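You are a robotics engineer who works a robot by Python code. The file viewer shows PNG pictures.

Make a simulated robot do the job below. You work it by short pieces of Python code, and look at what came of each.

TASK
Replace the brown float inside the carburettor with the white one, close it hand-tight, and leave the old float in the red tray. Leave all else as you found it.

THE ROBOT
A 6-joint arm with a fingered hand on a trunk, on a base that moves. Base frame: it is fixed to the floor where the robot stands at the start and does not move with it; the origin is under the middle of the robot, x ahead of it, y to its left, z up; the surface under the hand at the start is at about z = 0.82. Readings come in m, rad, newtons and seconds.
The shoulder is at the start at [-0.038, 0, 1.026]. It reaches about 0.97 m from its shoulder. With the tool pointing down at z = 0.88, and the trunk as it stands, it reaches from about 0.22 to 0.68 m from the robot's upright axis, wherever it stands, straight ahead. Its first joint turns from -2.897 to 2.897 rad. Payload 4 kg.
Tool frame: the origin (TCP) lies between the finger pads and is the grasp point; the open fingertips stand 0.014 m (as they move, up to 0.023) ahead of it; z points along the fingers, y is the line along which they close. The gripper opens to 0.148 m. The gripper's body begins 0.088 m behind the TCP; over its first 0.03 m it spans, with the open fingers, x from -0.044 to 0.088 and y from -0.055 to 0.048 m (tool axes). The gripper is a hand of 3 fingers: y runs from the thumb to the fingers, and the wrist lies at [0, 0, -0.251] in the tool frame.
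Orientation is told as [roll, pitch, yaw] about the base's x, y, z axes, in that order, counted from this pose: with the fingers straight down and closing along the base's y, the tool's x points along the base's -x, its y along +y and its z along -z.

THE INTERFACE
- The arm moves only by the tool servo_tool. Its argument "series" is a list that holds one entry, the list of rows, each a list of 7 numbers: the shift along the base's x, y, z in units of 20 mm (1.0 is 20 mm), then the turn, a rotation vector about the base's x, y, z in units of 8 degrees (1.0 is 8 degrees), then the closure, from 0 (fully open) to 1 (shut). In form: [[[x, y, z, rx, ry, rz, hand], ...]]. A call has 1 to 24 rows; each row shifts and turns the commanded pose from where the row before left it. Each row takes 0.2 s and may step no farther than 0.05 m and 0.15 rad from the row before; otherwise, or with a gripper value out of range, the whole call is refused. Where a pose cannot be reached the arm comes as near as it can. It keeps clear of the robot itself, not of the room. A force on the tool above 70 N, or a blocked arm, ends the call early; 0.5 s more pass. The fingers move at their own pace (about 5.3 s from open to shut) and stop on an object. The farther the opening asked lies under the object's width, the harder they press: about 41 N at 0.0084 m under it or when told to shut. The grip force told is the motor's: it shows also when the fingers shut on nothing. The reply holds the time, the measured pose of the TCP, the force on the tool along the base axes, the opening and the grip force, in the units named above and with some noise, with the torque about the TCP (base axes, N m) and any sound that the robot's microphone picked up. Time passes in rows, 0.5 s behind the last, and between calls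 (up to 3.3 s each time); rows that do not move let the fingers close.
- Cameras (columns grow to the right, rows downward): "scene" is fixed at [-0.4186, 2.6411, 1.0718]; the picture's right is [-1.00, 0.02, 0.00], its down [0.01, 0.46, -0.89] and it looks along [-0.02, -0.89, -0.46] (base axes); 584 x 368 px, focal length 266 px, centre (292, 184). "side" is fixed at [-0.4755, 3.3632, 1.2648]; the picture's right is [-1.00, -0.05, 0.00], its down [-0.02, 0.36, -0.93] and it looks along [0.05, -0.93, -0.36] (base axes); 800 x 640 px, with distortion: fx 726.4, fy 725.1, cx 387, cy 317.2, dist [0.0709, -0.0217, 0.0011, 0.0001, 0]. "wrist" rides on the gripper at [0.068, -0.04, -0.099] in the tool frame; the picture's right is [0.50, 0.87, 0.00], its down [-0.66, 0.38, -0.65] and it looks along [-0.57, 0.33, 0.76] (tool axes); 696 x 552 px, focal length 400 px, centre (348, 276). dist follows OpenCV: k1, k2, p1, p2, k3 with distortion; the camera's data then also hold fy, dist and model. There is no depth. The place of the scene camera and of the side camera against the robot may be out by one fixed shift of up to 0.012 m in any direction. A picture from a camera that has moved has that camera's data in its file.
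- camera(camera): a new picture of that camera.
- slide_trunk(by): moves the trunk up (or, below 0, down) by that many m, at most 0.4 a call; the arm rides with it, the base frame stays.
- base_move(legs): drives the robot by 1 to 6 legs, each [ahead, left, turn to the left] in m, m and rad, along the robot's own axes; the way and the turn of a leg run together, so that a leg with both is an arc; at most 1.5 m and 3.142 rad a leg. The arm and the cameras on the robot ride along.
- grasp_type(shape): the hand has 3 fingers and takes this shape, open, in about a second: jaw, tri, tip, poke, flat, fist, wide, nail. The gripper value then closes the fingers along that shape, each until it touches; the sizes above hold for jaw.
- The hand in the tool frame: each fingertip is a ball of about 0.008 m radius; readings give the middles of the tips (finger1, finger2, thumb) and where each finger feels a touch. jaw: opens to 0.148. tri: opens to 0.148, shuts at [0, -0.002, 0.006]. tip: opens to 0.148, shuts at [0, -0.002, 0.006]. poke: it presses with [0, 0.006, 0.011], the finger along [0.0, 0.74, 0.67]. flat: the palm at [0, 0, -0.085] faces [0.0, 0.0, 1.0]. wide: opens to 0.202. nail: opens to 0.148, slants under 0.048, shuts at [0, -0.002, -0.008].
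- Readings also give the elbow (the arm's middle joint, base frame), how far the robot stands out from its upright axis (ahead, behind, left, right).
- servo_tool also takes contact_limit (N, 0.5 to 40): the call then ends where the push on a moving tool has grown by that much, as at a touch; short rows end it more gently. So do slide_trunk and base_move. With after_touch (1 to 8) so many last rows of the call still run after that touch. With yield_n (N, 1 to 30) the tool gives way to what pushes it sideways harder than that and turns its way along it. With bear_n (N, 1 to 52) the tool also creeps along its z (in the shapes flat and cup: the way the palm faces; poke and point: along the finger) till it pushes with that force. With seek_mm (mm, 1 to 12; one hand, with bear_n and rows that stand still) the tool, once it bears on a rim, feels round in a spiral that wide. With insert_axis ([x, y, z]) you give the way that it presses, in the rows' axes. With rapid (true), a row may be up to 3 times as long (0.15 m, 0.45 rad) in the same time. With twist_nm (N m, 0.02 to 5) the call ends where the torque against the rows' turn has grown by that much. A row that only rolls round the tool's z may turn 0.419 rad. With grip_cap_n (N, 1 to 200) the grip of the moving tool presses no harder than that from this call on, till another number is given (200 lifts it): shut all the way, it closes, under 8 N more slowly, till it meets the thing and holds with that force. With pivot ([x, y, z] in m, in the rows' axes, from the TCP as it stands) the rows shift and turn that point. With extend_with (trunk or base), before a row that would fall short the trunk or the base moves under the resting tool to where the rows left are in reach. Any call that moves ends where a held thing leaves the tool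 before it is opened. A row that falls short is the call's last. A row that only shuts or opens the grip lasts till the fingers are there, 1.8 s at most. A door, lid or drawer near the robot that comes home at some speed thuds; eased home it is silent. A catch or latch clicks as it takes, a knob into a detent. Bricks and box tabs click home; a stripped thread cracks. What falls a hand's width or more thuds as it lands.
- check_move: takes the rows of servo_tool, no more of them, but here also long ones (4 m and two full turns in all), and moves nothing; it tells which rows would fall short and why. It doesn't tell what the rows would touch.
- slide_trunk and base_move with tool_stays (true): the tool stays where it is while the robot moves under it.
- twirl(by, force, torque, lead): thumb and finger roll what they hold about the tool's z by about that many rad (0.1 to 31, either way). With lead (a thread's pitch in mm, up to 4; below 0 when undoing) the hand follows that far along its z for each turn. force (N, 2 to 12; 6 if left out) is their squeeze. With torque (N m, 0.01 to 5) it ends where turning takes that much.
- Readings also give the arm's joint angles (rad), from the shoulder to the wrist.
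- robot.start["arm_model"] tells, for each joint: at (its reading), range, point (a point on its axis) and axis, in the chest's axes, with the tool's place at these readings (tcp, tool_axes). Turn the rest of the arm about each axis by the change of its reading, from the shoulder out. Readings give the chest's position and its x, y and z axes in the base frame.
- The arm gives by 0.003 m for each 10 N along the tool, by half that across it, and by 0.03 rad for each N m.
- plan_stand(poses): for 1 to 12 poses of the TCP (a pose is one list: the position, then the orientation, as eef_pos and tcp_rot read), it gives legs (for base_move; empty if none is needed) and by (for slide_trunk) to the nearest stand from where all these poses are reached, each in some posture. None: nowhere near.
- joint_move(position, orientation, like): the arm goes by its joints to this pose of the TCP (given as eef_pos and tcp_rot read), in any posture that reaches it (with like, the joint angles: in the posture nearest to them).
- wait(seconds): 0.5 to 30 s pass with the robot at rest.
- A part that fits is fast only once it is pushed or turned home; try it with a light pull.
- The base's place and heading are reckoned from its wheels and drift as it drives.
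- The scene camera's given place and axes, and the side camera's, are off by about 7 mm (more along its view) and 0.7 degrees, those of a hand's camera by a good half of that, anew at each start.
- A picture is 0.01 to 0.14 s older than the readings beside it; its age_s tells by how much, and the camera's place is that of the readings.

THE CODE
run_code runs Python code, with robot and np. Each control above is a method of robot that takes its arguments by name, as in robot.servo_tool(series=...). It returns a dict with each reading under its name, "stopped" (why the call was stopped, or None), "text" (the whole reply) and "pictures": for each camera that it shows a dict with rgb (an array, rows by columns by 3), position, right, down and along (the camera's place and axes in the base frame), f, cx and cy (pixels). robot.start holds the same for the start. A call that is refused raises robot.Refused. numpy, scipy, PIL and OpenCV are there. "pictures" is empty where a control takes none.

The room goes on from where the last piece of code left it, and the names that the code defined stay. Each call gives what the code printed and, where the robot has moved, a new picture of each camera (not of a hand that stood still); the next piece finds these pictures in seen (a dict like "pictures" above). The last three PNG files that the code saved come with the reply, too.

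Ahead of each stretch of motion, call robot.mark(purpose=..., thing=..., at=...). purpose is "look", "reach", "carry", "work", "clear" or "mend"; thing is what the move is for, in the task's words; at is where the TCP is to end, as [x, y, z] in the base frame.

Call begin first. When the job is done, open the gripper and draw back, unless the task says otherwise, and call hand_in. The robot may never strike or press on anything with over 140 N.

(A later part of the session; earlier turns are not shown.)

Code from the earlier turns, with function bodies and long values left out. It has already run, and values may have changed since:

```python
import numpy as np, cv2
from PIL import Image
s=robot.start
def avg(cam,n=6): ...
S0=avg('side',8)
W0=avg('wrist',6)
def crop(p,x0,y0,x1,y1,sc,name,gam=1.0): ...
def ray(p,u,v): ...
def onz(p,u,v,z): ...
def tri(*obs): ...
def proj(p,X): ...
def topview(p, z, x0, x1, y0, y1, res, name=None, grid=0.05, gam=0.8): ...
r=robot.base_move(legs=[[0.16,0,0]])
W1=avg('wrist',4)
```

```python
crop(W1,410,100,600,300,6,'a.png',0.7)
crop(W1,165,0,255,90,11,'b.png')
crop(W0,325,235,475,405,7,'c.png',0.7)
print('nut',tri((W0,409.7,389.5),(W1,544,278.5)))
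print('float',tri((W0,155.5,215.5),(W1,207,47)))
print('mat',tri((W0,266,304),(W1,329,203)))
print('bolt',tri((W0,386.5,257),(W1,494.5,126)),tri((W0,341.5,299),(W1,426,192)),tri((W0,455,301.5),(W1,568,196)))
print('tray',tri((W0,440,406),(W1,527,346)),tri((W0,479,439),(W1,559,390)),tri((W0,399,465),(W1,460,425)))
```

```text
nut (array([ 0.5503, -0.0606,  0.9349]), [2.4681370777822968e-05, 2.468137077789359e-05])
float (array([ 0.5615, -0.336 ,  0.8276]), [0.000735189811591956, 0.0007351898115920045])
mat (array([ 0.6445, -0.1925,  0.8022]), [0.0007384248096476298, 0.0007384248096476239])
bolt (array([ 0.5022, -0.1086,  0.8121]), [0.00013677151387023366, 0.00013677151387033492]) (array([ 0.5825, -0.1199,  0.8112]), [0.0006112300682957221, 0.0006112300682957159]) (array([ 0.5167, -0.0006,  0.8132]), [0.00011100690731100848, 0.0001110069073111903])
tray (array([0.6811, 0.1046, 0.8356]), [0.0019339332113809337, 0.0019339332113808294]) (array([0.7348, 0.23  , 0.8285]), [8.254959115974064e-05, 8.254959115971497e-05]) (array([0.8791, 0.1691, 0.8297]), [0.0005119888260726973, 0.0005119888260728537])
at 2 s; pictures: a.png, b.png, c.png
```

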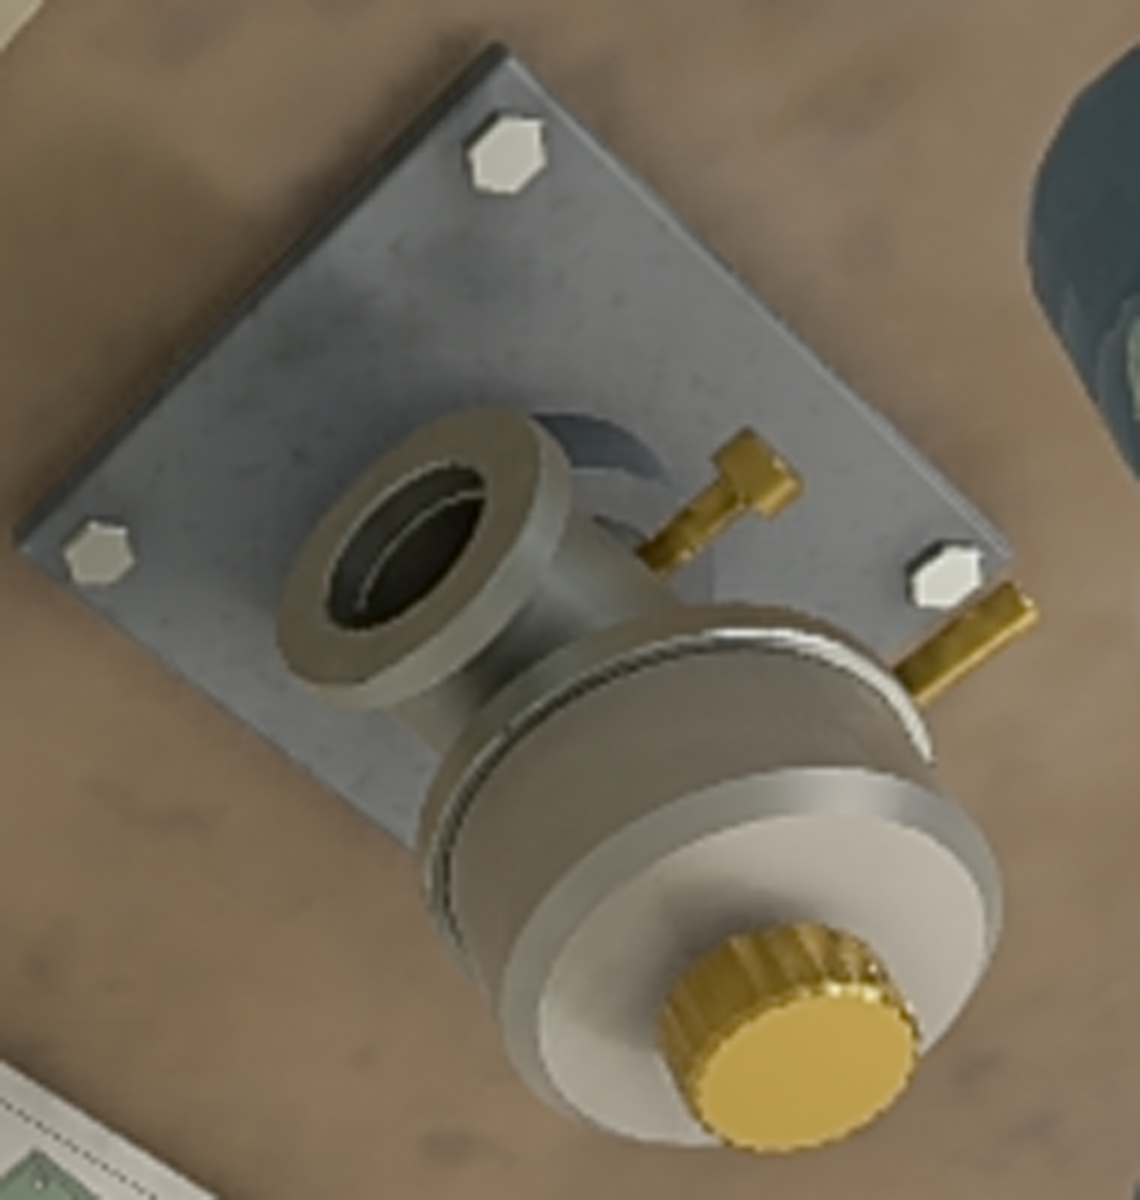

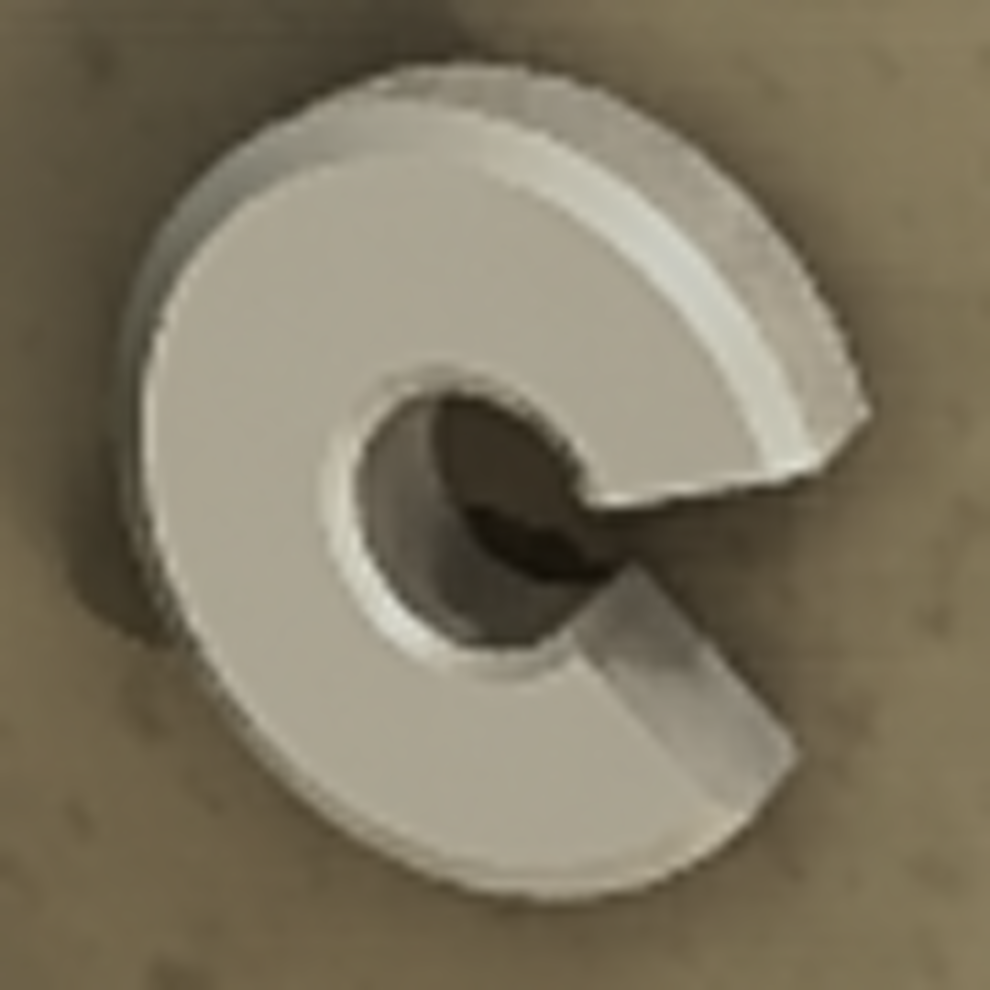

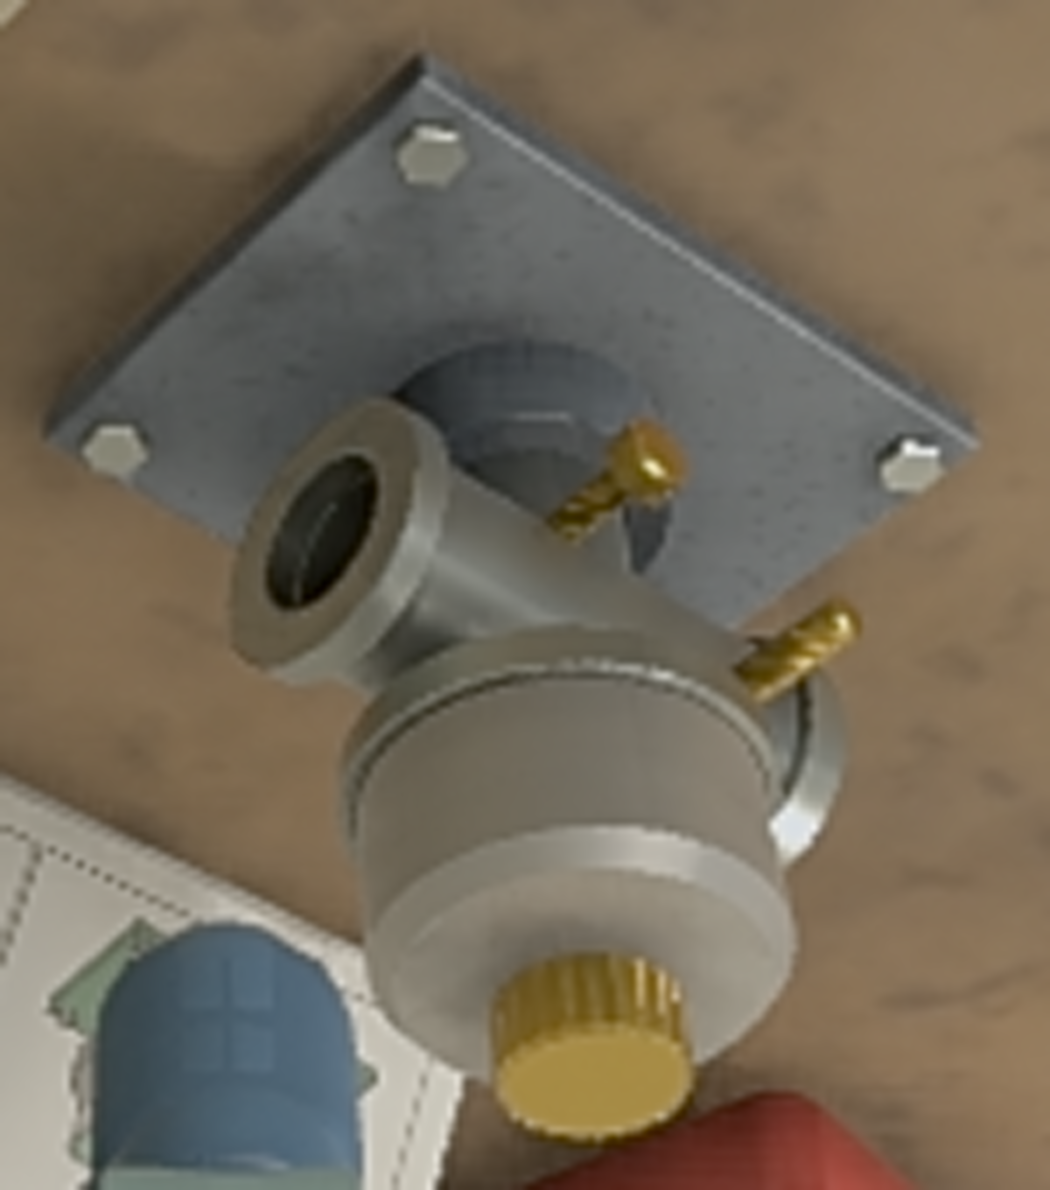

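```python
from scipy.spatial.transform import Rotation as Rot
from scipy.interpolate import splprep, splev
LOG=[]
st={'r':r,'h':0.0}
def brief(r):
    keep=[l for l in r['text'].split('\n') if not l.startswith(('elbow','trunk travel','stands out','chest','robot x'))]
    print('\n'.join(keep))
def servo(rows,show=True,**kw):
    r=robot.servo_tool(series=[[[float(v) for v in row] for row in rows]],**kw)
    st['r']=r; st['h']=float(rows[-1][6]); LOG.append(r)
    if show: brief(r)
    return r
def rounded(P,rad):
    P=[np.array(p,float) for p in P]; out=[P[0]]
    for a,b,c in zip(P[:-2],P[1:-1],P[2:]):
        l1=np.linalg.norm(b-a);l2=np.linalg.norm(c-b)
        p=b+(a-b)/l1*min(rad,l1*0.5);q=b+(c-b)/l2*min(rad,l2*0.5)
        for t in np.linspace(0,1,12): out.append((1-t)**2*p+2*t*(1-t)*b+t*t*q)
    out.append(P[-1]); return np.array(out)
def plan(pts,n,dyaw=0.0,hand=None,rad=0.03,yawspan=(0,1),start=None,handspan=(0,0)):
    p0=np.array(st['r']['eef_pos'] if start is None else start,float)
    C=rounded([p0]+list(pts),rad); L=np.r_[0,np.cumsum(np.linalg.norm(np.diff(C,axis=0),axis=1))]
    t=np.linspace(0,1,n+1); u=0.35*t+0.65*(3*t**2-2*t**3)
    Q=np.c_[[np.interp(u*L[-1],L,C[:,k]) for k in range(3)]].T
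    w=np.clip((t-yawspan[0])/(yawspan[1]-yawspan[0]),0,1)*dyaw
    h0=st['h']; h1=h0 if hand is None else hand
    hs=h0+(h1-h0)*np.clip((t-handspan[0])/max(handspan[1]-handspan[0],1e-6),0,1)
    return [list((Q[i+1]-Q[i])/0.02)+[0,0,np.degrees(w[i+1]-w[i])/8,hs[i+1]] for i in range(n)]
def go(pts,n,dyaw=0.0,hand=None,rad=0.03,yawspan=(0,1),start=None,handspan=(0,0),**kw):
    return servo(plan(pts,n,dyaw,hand,rad,yawspan,start,handspan),**kw)
def shot(n=4):
    rs=[robot.camera(camera='wrist') for i in range(n)]
    ps=[q['pictures']['wrist'] for q in rs]
    p=dict(ps[-1]); p['rgb']=np.mean([np.asarray(q['rgb'],float) for q in ps],0)
    for k in ['position','right','down','along']: p[k]=np.mean([q[k] for q in ps],0)
    p['r']={k:v for k,v in st['r'].items() if k!='pictures'}
    return p
W1['r']=r; W0['r']={k:v for k,v in s.items() if k!='pictures'}
robot.mark(purpose="reach",thing="carburettor's brass nut",at=[0.543,-0.067,1.0])
st['r']=robot.grasp_type(shape='tip')
r=go([[0.543,-0.10,1.04],[0.543,-0.067,1.0]],12,hand=0.5,rad=0.06)
W2=shot()
```

```text
t: 5.4
eef_pos: [0.5426, -0.0681, 0.9998]
tcp_rot: [0.0, -0.001, 0.004]
wrist_force: [-0.1, 0.8, -0.8]
wrist_torque: [-0.02, -0.01, -0.01]
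grip_width: 0.0731
finger_force: 0.0
shape: tip
fingertips: [[0.0397, 0.0213, 0.0061], [-0.0391, 0.0227, 0.0059], [0.0002, -0.0447, 0.0059]]
joint angles: [0.183, -0.007, 0.0, 1.911, 0.038, 1.052, -1.77]
joints allow a turn about the tool's z of: [4.712, -1.222]
at 5 s; pictures: scene, wrist, side
```

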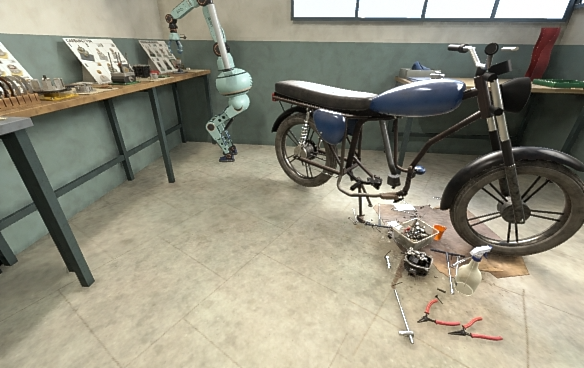

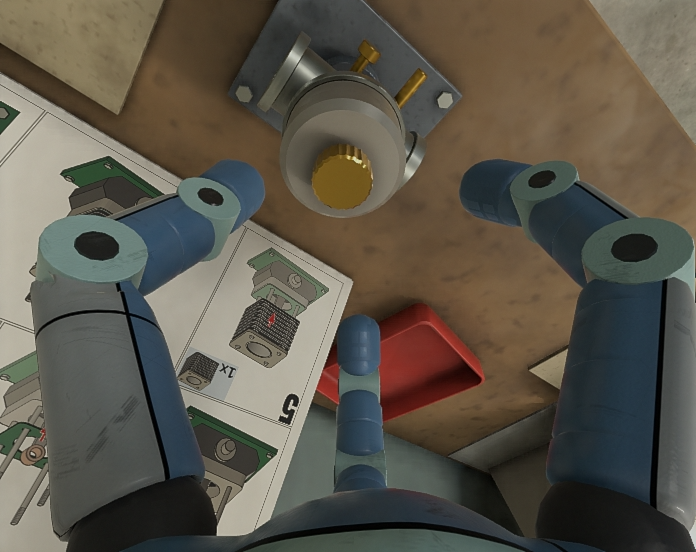

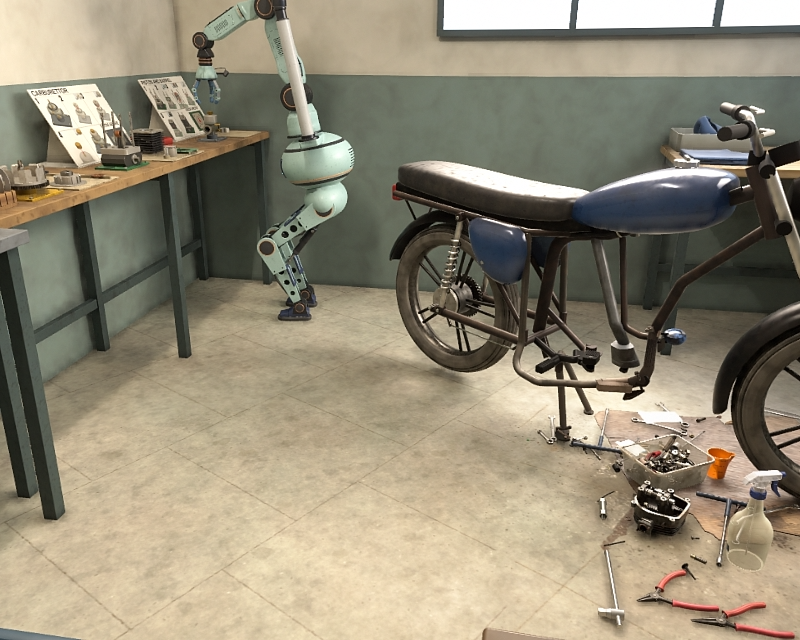

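```python
crop(W2,220,20,470,230,5,'a.png',0.7)
print('nut',tri((W2,342,183),(W1,544,278.5)))
print('mat',tri((W2,118,114.5),(W1,329,203)))
print('bolt',tri((W2,243,94),(W1,426.3,192.3)),tri((W2,445.5,101.5),(W1,567.7,196.3)))
print('tray',tri((W2,427,319),(W1,527,346)),tri((W2,486,380),(W1,559,390)))
print('board',tri((W2,353,281),(W1,467.5,315)))
print(proj(W2,[[0.5426-0.0397,-0.0681+0.0213,0.9998-0.006],[0.5426+0.0391,-0.0681+0.0227,0.9998-0.006],[0.5426,-0.0681-0.0447,0.9998-0.006]]))
crop(W2,170,140,560,400,3.5,'b.png',0.7)
print({k:v for k,v in W2.items() if k not in('rgb','r')})
```

```text
nut (array([ 0.5471, -0.0679,  0.9421]), [9.916460928244074e-05, 9.916460928249898e-05])
mat (array([ 0.6374, -0.1966,  0.816 ]), [0.00035680750735468073, 0.0003568075073545862])
bolt (array([ 0.5783, -0.1259,  0.8237]), [0.00033030662079330645, 0.0003303066207932781]) (array([ 0.5158, -0.0083,  0.8227]), [0.00034733851869043846, 0.00034733851869025366])
tray (array([0.6709, 0.0897, 0.8494]), [0.0012692981038508334, 0.0012692981038509579]) (array([0.7302, 0.2222, 0.8329]), [0.0007923621468155202, 0.0007923621468154302])
board (array([0.6882, 0.0221, 0.8176]), [0.0006030082571862819, 0.0006030082571861902])
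[[479.1526 181.6982]
 [346.6332 338.3179]
 [212.7772 185.4695]]
{'position': array([ 0.4746, -0.1068,  1.0987]), 'right': array([-0.5017,  0.865 , -0.0007]), 'down': array([0.6548, 0.3803, 0.6531]), 'along': array([ 0.5653,  0.3273, -0.7572]), 'f': 399.5, 'cx': 348.0, 'cy': 276.0, 'age_s': 0.033}
at 5 s; pictures: a.png, b.png
```

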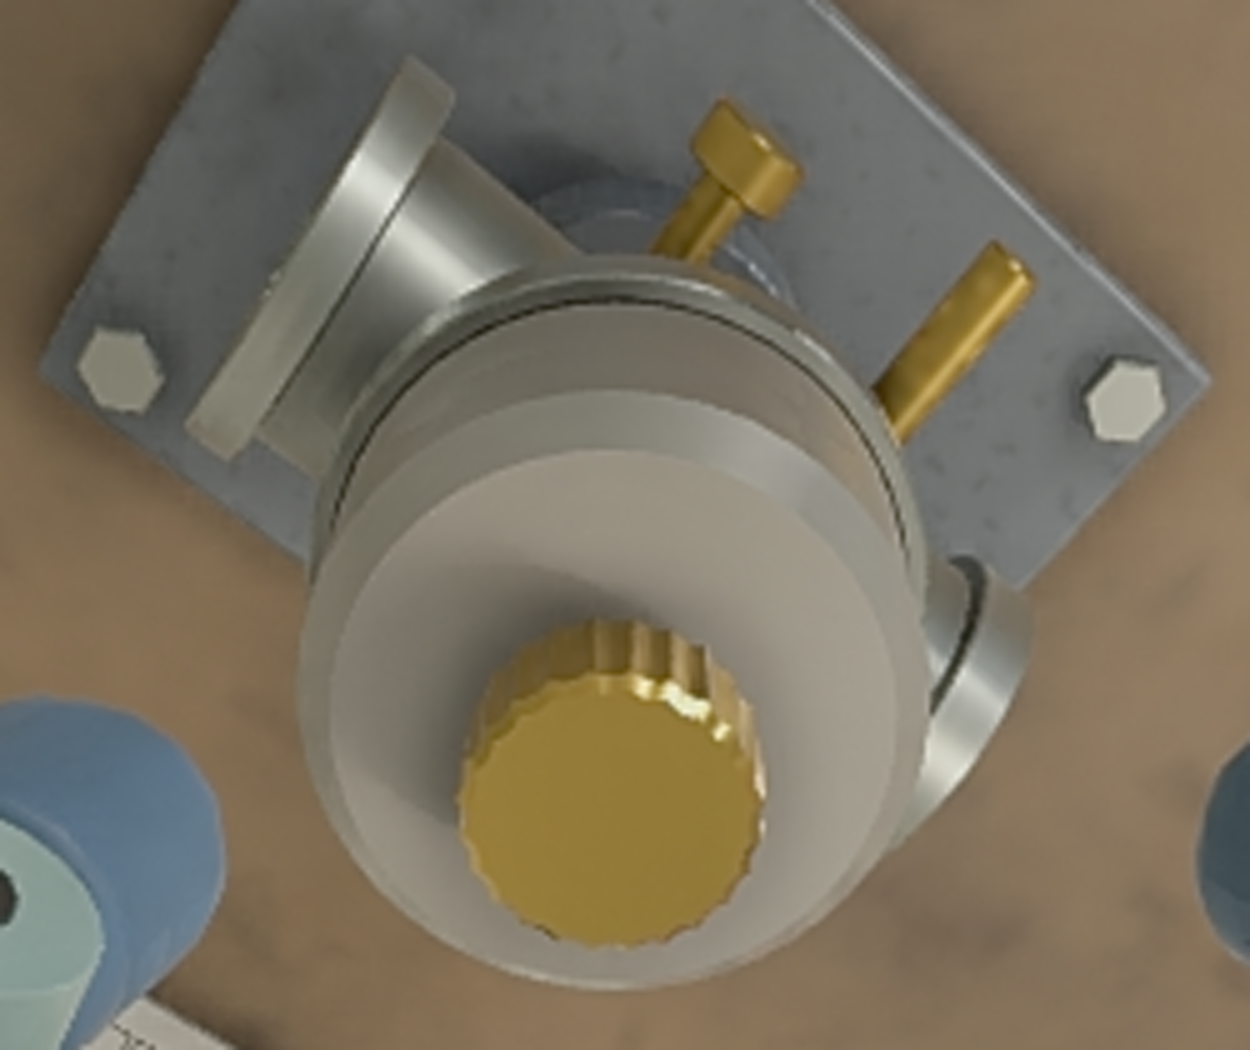

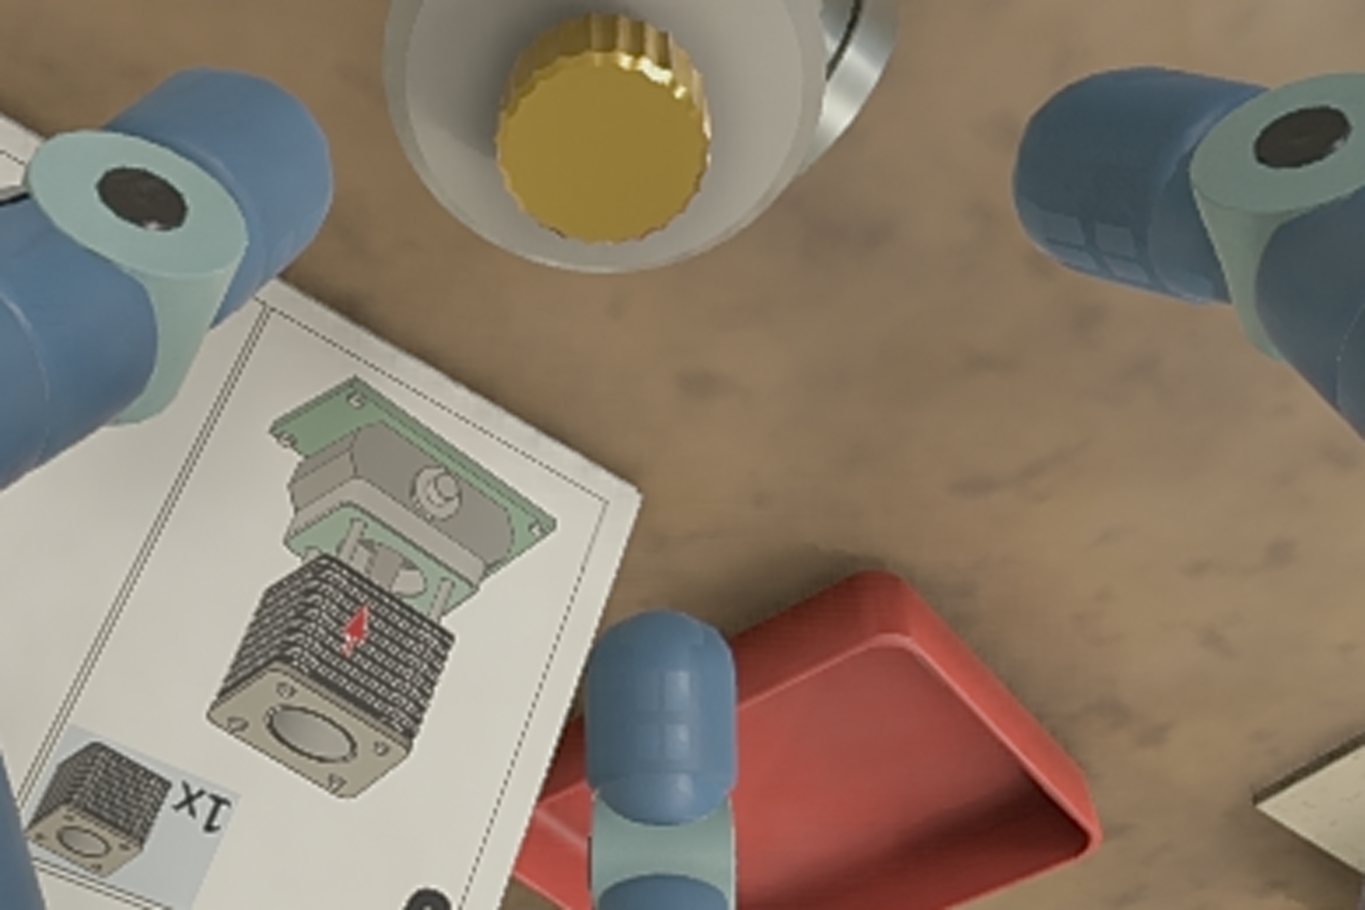

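```python
from scipy.optimize import least_squares
from scipy import ndimage as ndi
R0=np.diag([-1.,1,-1])
def toolR(rpy): return Rot.from_euler('xyz',rpy).as_matrix()@R0
for W in (W0,W1,W2):
    R=toolR(W['r']['tcp_rot']);print(R.T@(W['position']-np.array(W['r']['eef_pos'])),R.T@W['right'],R.T@W['down'],R.T@W['along'])
def hub(W,u,v,rad=32):
    a=W['rgb'][v-rad:v+rad,u-rad:u+rad].mean(2)
    c=a[rad-2:rad+2,rad-2:rad+2].mean()
    m=a<c+22
    l,n=ndi.label(m); m=ndi.binary_fill_holes(l==l[rad,rad])
    yy,xx=np.nonzero(m); return np.array([xx.mean()+u-rad+0.5,yy.mean()+v-rad+0.5]),m.sum()
for W,pts in ((W1,[(93,145),(638,147),(84,245),(663,247)]),(W2,[(211,197),(541,179),(96,245),(635,247)])):
    print([hub(W,*p) for p in pts])
def cr(p,x0,y0,w,h,sc,gam=0.7):
    a=255*(np.asarray(p['rgb'],float)[y0:y0+h,x0:x0+w]/255)**gam
    return np.clip(cv2.resize(a,None,fx=sc,fy=sc,interpolation=cv2.INTER_CUBIC),0,255).astype(np.uint8)
Image.fromarray(np.vstack([np.hstack([cr(W1,55,85,100,100,5),cr(W1,310,350,100,100,5),cr(W1,570,85,100,100,5)]),np.hstack([cr(W2,180,145,100,100,5),cr(W2,310,300,100,100,5),cr(W2,450,145,100,100,5)])])).save('a.png')
```

```text
[ 0.0694 -0.0391 -0.0999] [ 0.5003  0.8659 -0.0018] [-0.6573  0.3784 -0.6517] [-0.5637  0.3273  0.7585]
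[ 0.0681 -0.041  -0.0991] [ 0.4974  0.8675 -0.0024] [-0.6577  0.3753 -0.653 ] [-0.5657  0.3264  0.7573]
[ 0.0681 -0.0384 -0.099 ] [0.4982 0.867  0.0002] [-0.657   0.3777 -0.6524] [-0.5658  0.325   0.7578]
[(array([ 94.2534, 145.5339]), np.int64(442)), (array([638.1638, 147.9545]), np.int64(473)), (array([ 83.961 , 245.8276]), np.int64(1050)), (array([664.0393, 247.8883]), np.int64(1159))]
[(array([210.664 , 196.6609]), np.int64(317)), (array([541.8438, 179.304 ]), np.int64(352)), (array([ 96.949 , 246.0489]), np.int64(991)), (array([634.3802, 248.0034]), np.int64(1027))]
at 5 s; pictures: a.png
```

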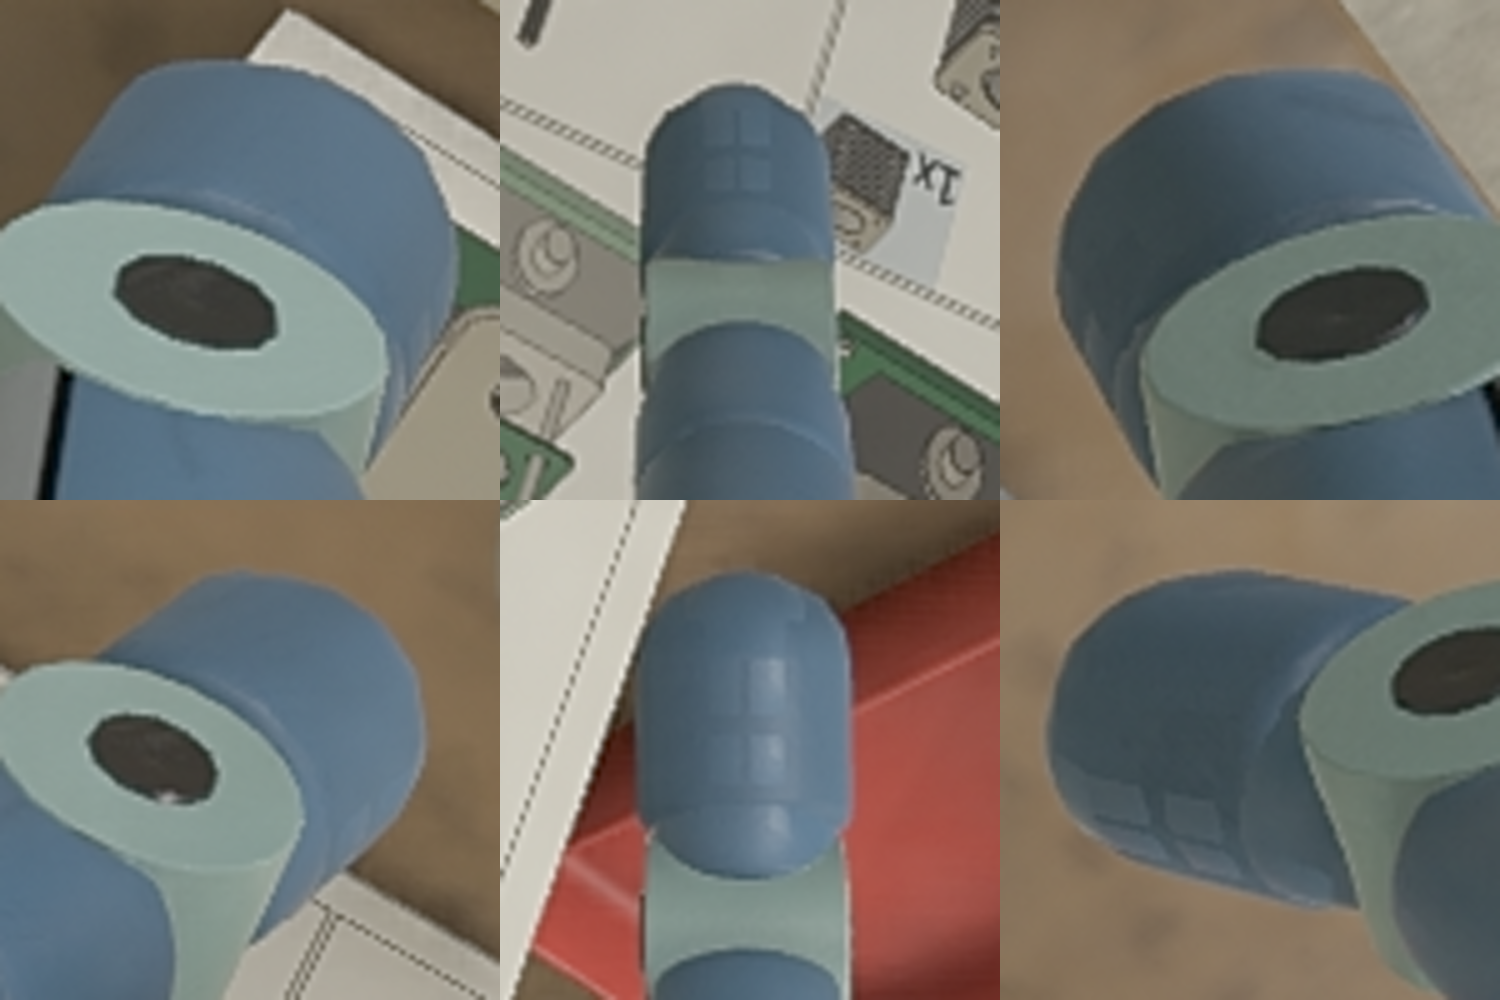

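```python
cn=np.array([0.0683,-0.0394,-0.0992])
az=np.radians(30);el=np.arcsin(0.7575)
al=np.array([-np.cos(az)*np.cos(el),np.sin(az)*np.cos(el),np.sin(el)]);ri=np.array([np.sin(az),np.cos(az),0]);dn=np.cross(al,ri)
Rn=np.c_[ri,dn,al];print(Rn.T)
def tcam(x):
    R=Rn@Rot.from_rotvec(x[3:6]).as_matrix()
    return dict(position=cn+Rn@x[:3],right=R[:,0],down=R[:,1],along=R[:,2],f=399.5,cx=348.,cy=276.)
def tipc(k,rr): 
    a=np.radians([30,150,270][k]);return np.array([rr*np.cos(a),rr*np.sin(a),0.006])
sil=[(W1,2,(55,85),(0,0),[(180,62),(240,62),(300,72),(350,92),(400,140),(435,190),(455,245),(457,280)]),
(W1,1,(310,350),(500,0),[(642,175),(650,135),(665,115),(700,92),(735,83),(770,90),(805,115),(822,140),(828,170)]),
(W1,0,(570,85),(1000,0),[(1057,270),(1062,225),(1092,160),(1140,115),(1200,84),(1260,70),(1330,70)]),
(W2,2,(180,145),(0,500),[(245,571),(310,578),(360,610),(400,650),(420,700),(425,745)]),
(W2,1,(310,300),(500,500),[(638,670),(645,635),(660,610),(700,582),(745,570),(790,582),(830,612),(845,640),(851,675)]),
(W2,0,(450,145),(1000,500),[(1230,570),(1170,578),(1110,605),(1070,645),(1050,710),(1048,760),(1065,810),(1100,845)])]
def res(x):
    c=tcam(x);out=[]
    for W,k,o,q,pts in sil:
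        T=np.array(W['r']['fingertips'][k])+[0,0,x[7]]
        for u,v in pts:
            oo,d=ray(c,o[0]+(u-q[0])/5,o[1]+(v-q[1])/5)
            out.append((np.linalg.norm(np.cross(T-oo,d))-x[6])/0.0004)
    M=np.eye(3)-2*np.outer(ri,ri)
    for a,b in (((94.25,145.53),(638.16,147.95)),((83.96,245.83),(664.04,247.89))):
        o1,d1=ray(c,*a);o2,d2=ray(c,*b);o2=M@o2;d2=M@d2
        n=np.cross(d1,d2);n/=np.linalg.norm(n);out.append((o2-o1)@n/0.0004)
    return np.r_[out,x[:3]/0.004,x[3:6]/0.006,x[7]/0.001]
f=least_squares(res,np.r_[np.zeros(6),0.008,0]);print(f.x*1000,f.fun.round(1));print(np.sqrt(np.diag(np.linalg.inv(f.jac.T@f.jac)))*1000)
CAL=f.x[:6].copy();print(tcam(CAL))
def fix(p,x=None):
    x=CAL if x is None else x
    R=np.c_[p['right'],p['down'],p['along']];q=dict(p)
    q['position']=p['position']+R@x[:3];R=R@Rot.from_rotvec(x[3:6]).as_matrix()
    q['right'],q['down'],q['along']=R.T;return q
print('nut',tri((fix(W2),342.3,182.5),(fix(W1),544.2,278.3)))
print('mat',tri((fix(W2),118,114.5),(fix(W1),329,203)))
print('bolt',tri((fix(W2),244,94.2),(fix(W1),426.3,192.3)),tri((fix(W2),445.2,100.5),(fix(W1),567.7,196.3)))
```

```text
[[ 0.5     0.866   0.    ]
 [-0.656   0.3787 -0.6528]
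 [-0.5654  0.3264  0.7575]]
[ -4.1685  -1.6791  -6.3281 -11.7597  -1.9944  -3.6768   8.9352   0.2311] [ 0.4 -0.4 -0.3  0.1 -0.5 -0.2  0.4  0.7  0.   0.6  0.3 -0.1  0.4  0.4
  0.5  0.6  0.1  0.1  0.4  0.9  0.7  0.3 -0.   0.1  1.7  1.  -0.4 -0.6
 -1.1 -1.1 -0.2  0.1  0.1 -0.4  0.1 -0.1  0.4  0.3  0.1 -0.6 -1.4 -1.3
 -1.  -1.5 -0.6  0.4  0.7 -0.4 -0.  -1.  -0.4 -1.6 -2.  -0.3 -0.6  0.2]
[0.6701 0.7518 0.793  2.4249 4.2106 1.9326 0.113  0.9705]
{'position': array([ 0.0709, -0.0457, -0.1029]), 'right': array([0.5013, 0.8653, 0.0039]), 'down': array([-0.6475,  0.3781, -0.6617]), 'along': array([-0.574 ,  0.3291,  0.7498]), 'f': 399.5, 'cx': 348.0, 'cy': 276.0}
nut (array([ 0.5462, -0.0738,  0.9475]), [0.0004603997728153152, 0.000460399772815294])
mat (array([ 0.6385, -0.2019,  0.8219]), [1.320000226657652e-05, 1.3200002266546362e-05])
bolt (array([ 0.5794, -0.1308,  0.8282]), [7.487275472461455e-05, 7.487275472446647e-05]) (array([ 0.516 , -0.0154,  0.8299]), [7.66487388419569e-05, 7.66487388419109e-05])
at 5 s; pictures: none, as the robot has not moved
```

```python
def fitc(obs,x0,fixxy=None,fixr=None,fixz=None):
    # obs: list of (cam,[pixels]); horizontal circle x,y,z,r
    def rs(x):
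        out=[]
        for c,pts in obs:
            for u,v in pts:
                P=onz(c,u,v,x[2]);out.append(np.hypot(*(P[:2]-x[:2]))-x[3])
        if fixxy is not None: out+=list((x[:2]-fixxy)*3)
        if fixr is not None: out.append((x[3]-fixr)*100)
        if fixz is not None: out.append((x[2]-fixz)*100)
        return np.array(out)*1000
    f=least_squares(rs,x0);return f.x,round(float(np.sqrt(np.mean(f.fun**2))),3)
def px(pts,x0,y0,sc): return [(x0+u/sc,y0+v/sc) for u,v in pts]
A=fix(W2);B=fix(W1)
print('nut top',fitc([(A,px([(457,800),(490,897),(545,937),(612,948),(690,925),(745,870),(767,800),(735,722),(680,685),(612,672),(530,692),(480,742)],220,20,5)),(B,px([(693,1095),(720,1135),(780,1152),(850,1132),(900,1090),(920,1040),(890,995),(830,983),(760,1000),(710,1040)],410,100,6))],[0.546,-0.073,0.947,0.012]))
print('nut bottom',fitc([(A,px([(490,682),(540,638),(612,618),(680,635),(735,685)],220,20,5)),(B,px([(662,1020),(680,980),(730,940),(800,920),(850,935)],410,100,6))],[0.546,-0.073,0.937,0.012],fixxy=np.array([0.5463,-0.0737])))
print('bowl top',fitc([(A,px([(330,700),(370,570),(480,478),(620,449),(750,480),(850,570),(896,700),(880,820)],220,20,5)),(B,px([(538,1020),(580,925),(700,842),(840,813),(940,845),(985,920),(570,1100)],410,100,6))],[0.546,-0.073,0.93,0.025]))
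print('bowl shoulder',fitc([(A,px([(298,690),(345,530),(470,420),(620,388),(770,425),(880,525),(930,690)],220,20,5)),(B,px([(500,1000),(545,895),(680,798),(840,766),(950,800),(1002,890),(545,1095)],410,100,6))],[0.546,-0.073,0.93,0.028]))
print('bowl rim',fitc([(A,px([(335,520),(385,410),(490,325),(620,298),(750,330),(850,415),(905,540)],220,20,5)),(B,px([(443,880),(480,775),(600,678),(740,641),(850,668)],410,100,6))],[0.546,-0.073,0.9,0.028],fixxy=np.array([0.5463,-0.0737])))
print('white float top',fitc([(B,px([(142,430),(180,285),(300,180),(430,155),(560,200),(690,320),(765,470),(180,620),(280,760),(420,848),(560,875),(690,840)],165,0,11))],[0.55,-0.33,0.845,0.02],fixz=0.846))
print('hole',fitc([(B,px([(355,490),(380,420),(445,390),(520,412),(575,470),(385,580),(440,632),(510,648)],165,0,11))],[0.55,-0.33,0.845,0.02],fixz=0.845))
print(onz(B,165+870/11,412/11,0.823),onz(B,165+800/11,750/11,0.823))
for z in (0.838,0.841,0.844,0.847): print(z,onz(B,165+815/11,470/11,z),onz(B,165+745/11,820/11,z))
```

```text
nut top (array([ 0.5463, -0.0738,  0.9474,  0.0131]), 0.377)
nut bottom (array([ 0.5463, -0.0737,  0.9359,  0.0127]), 0.198)
bowl top (array([ 0.5468, -0.0734,  0.932 ,  0.0262]), 0.216)
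bowl shoulder (array([ 0.5467, -0.0734,  0.9275,  0.0296]), 0.164)
bowl rim (array([ 0.5464, -0.0737,  0.9012,  0.0295]), 0.302)
white float top (array([ 0.5592, -0.3391,  0.846 ,  0.0201]), 0.256)
hole (array([ 0.5586, -0.3392,  0.845 ,  0.0073]), 0.069)
[ 0.5465 -0.3221  0.823 ] [ 0.5685 -0.319   0.823 ]
0.838 [ 0.5472 -0.3224  0.838 ] [ 0.5693 -0.3193  0.838 ]
0.841 [ 0.5463 -0.3221  0.841 ] [ 0.5682 -0.319   0.841 ]
0.844 [ 0.5454 -0.3218  0.844 ] [ 0.5672 -0.3187  0.844 ]
0.847 [ 0.5445 -0.3214  0.847 ] [ 0.5661 -0.3184  0.847 ]
at 5 s; pictures: none, as the robot has not moved
```

```python
q=[robot.camera(camera='wrist') for i in range(3)]
print(q[0]['text']);print([a.get('eef_pos') for a in q],[a['pictures']['wrist']['position'] for a in q])
AX=np.array([0.5465,-0.0736])
robot.mark(purpose="reach",thing="carburettor's brass nut",at=[AX[0],AX[1],0.950])
r=go([[AX[0],AX[1],0.975],[AX[0],AX[1],0.950]],8,hand=0.73,rad=0.02,start=[0.5427,-0.0676,0.9997],contact_limit=6)
W3=shot()
print(W3['position'])
crop(W3,250,170,470,350,5,'a.png',0.7)
```

```text
taken
[None, None, None] [array([ 0.4746, -0.1068,  1.0987]), array([ 0.4746, -0.1068,  1.0987]), array([ 0.4746, -0.1068,  1.0987])]
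t: 8.0
eef_pos: [0.5461, -0.0731, 0.9486]
tcp_rot: [0.0, -0.001, 0.004]
wrist_force: [-0.4, -0.2, -0.2]
wrist_torque: [0.02, 0.01, 0.03]
grip_width: 0.0395
finger_force: 0.0
shape: tip
fingertips: [[0.0242, 0.0138, 0.0064], [-0.0239, 0.0139, 0.006], [-0.0004, -0.0283, 0.0065]]
joint angles: [0.192, 0.065, 0.0, 1.972, 0.045, 0.922, -1.787]
joints allow a turn about the tool's z of: [4.712, -1.222]
[ 0.4785 -0.1121  1.0498]
at 8 s; pictures: scene, wrist, side, a.png
```

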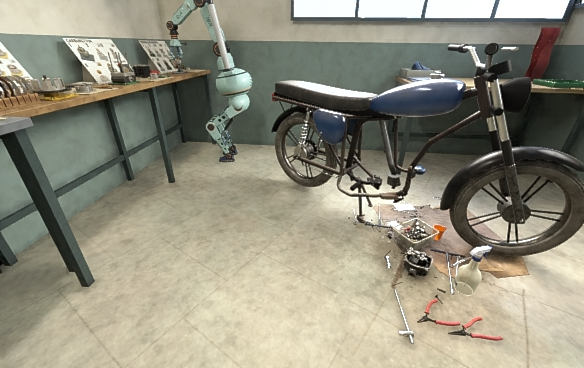

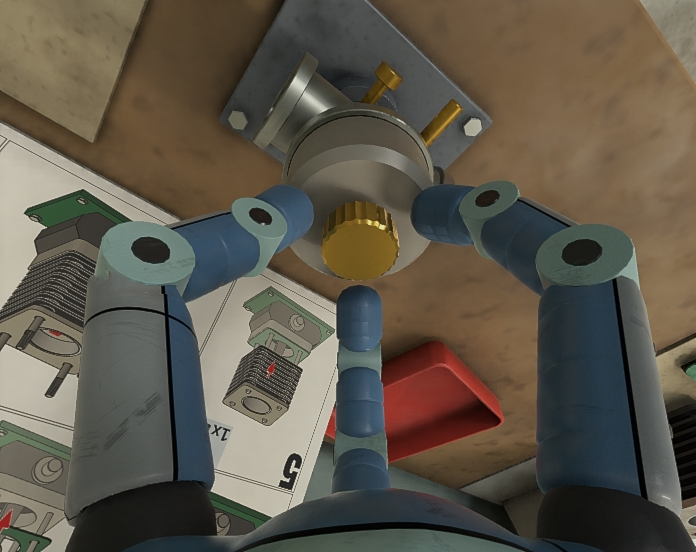

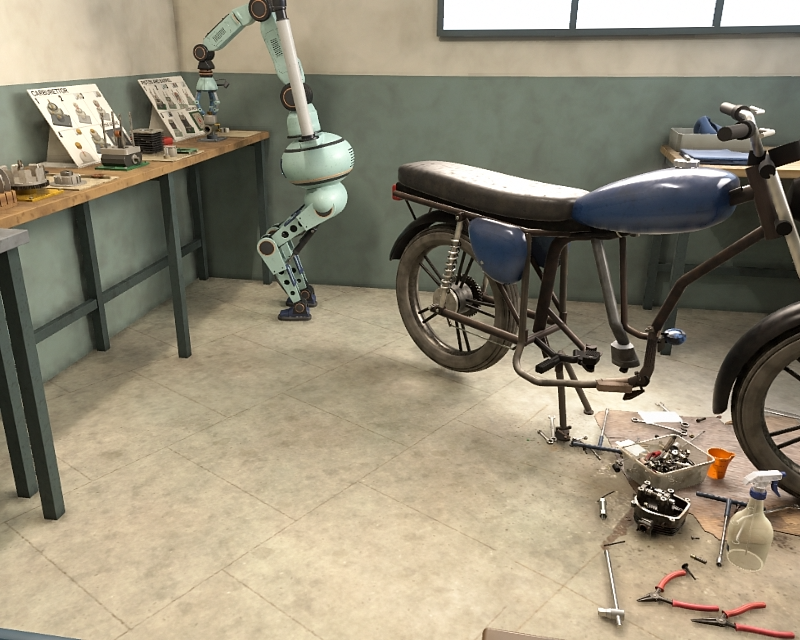

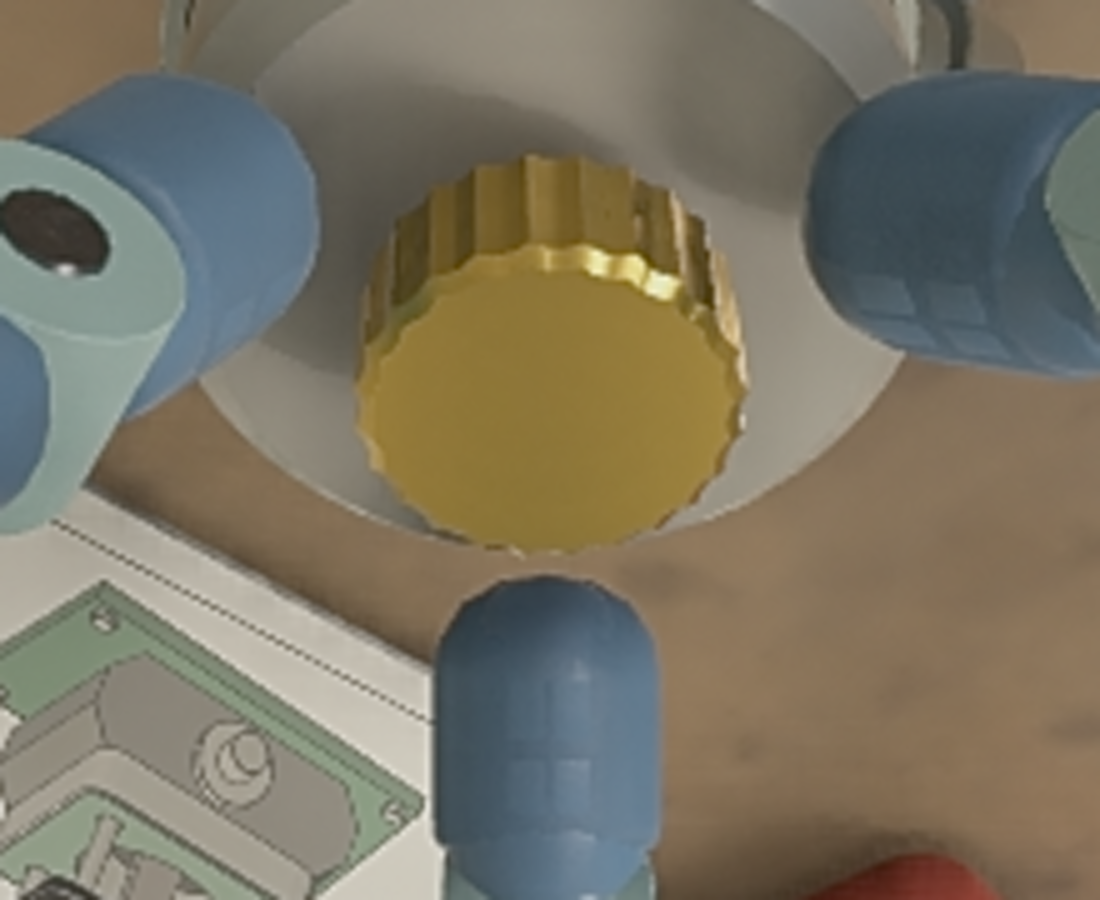

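```python
robot.mark(purpose="work",thing="carburettor's brass nut (unscrew)",at=[AX[0],AX[1],0.955])
r=robot.twirl(by=-6.3,force=10,torque=0.8,lead=-1.0);st['r']=r;brief(r)
W4=shot()
print(W4['position'])
crop(W4,250,170,470,350,5,'a.png',0.7)
```

```text
t: 34.8
eef_pos: [0.5438, -0.0763, 0.9507]
tcp_rot: [0.0, 0.003, 0.022]
wrist_force: [-0.2, 0.6, 0.1]
mean force: [0.05, 0.27, -0.32]
wrist_torque: [0.0, 0.02, 0.0]
grip_width: 0.0341
finger_force: 0.0
shape: tip
fingertips: [[0.0209, 0.0138, 0.0059], [-0.0213, 0.0133, 0.0057], [0.0004, -0.0248, 0.0059]]
joint angles: [0.199, 0.063, 0.0, 1.974, 0.045, 0.925, -1.815]
fingers rolled: -6.301
strokes: 3
[ 0.477  -0.116   1.0501]
at 35 s; pictures: scene, wrist, side, a.png
```

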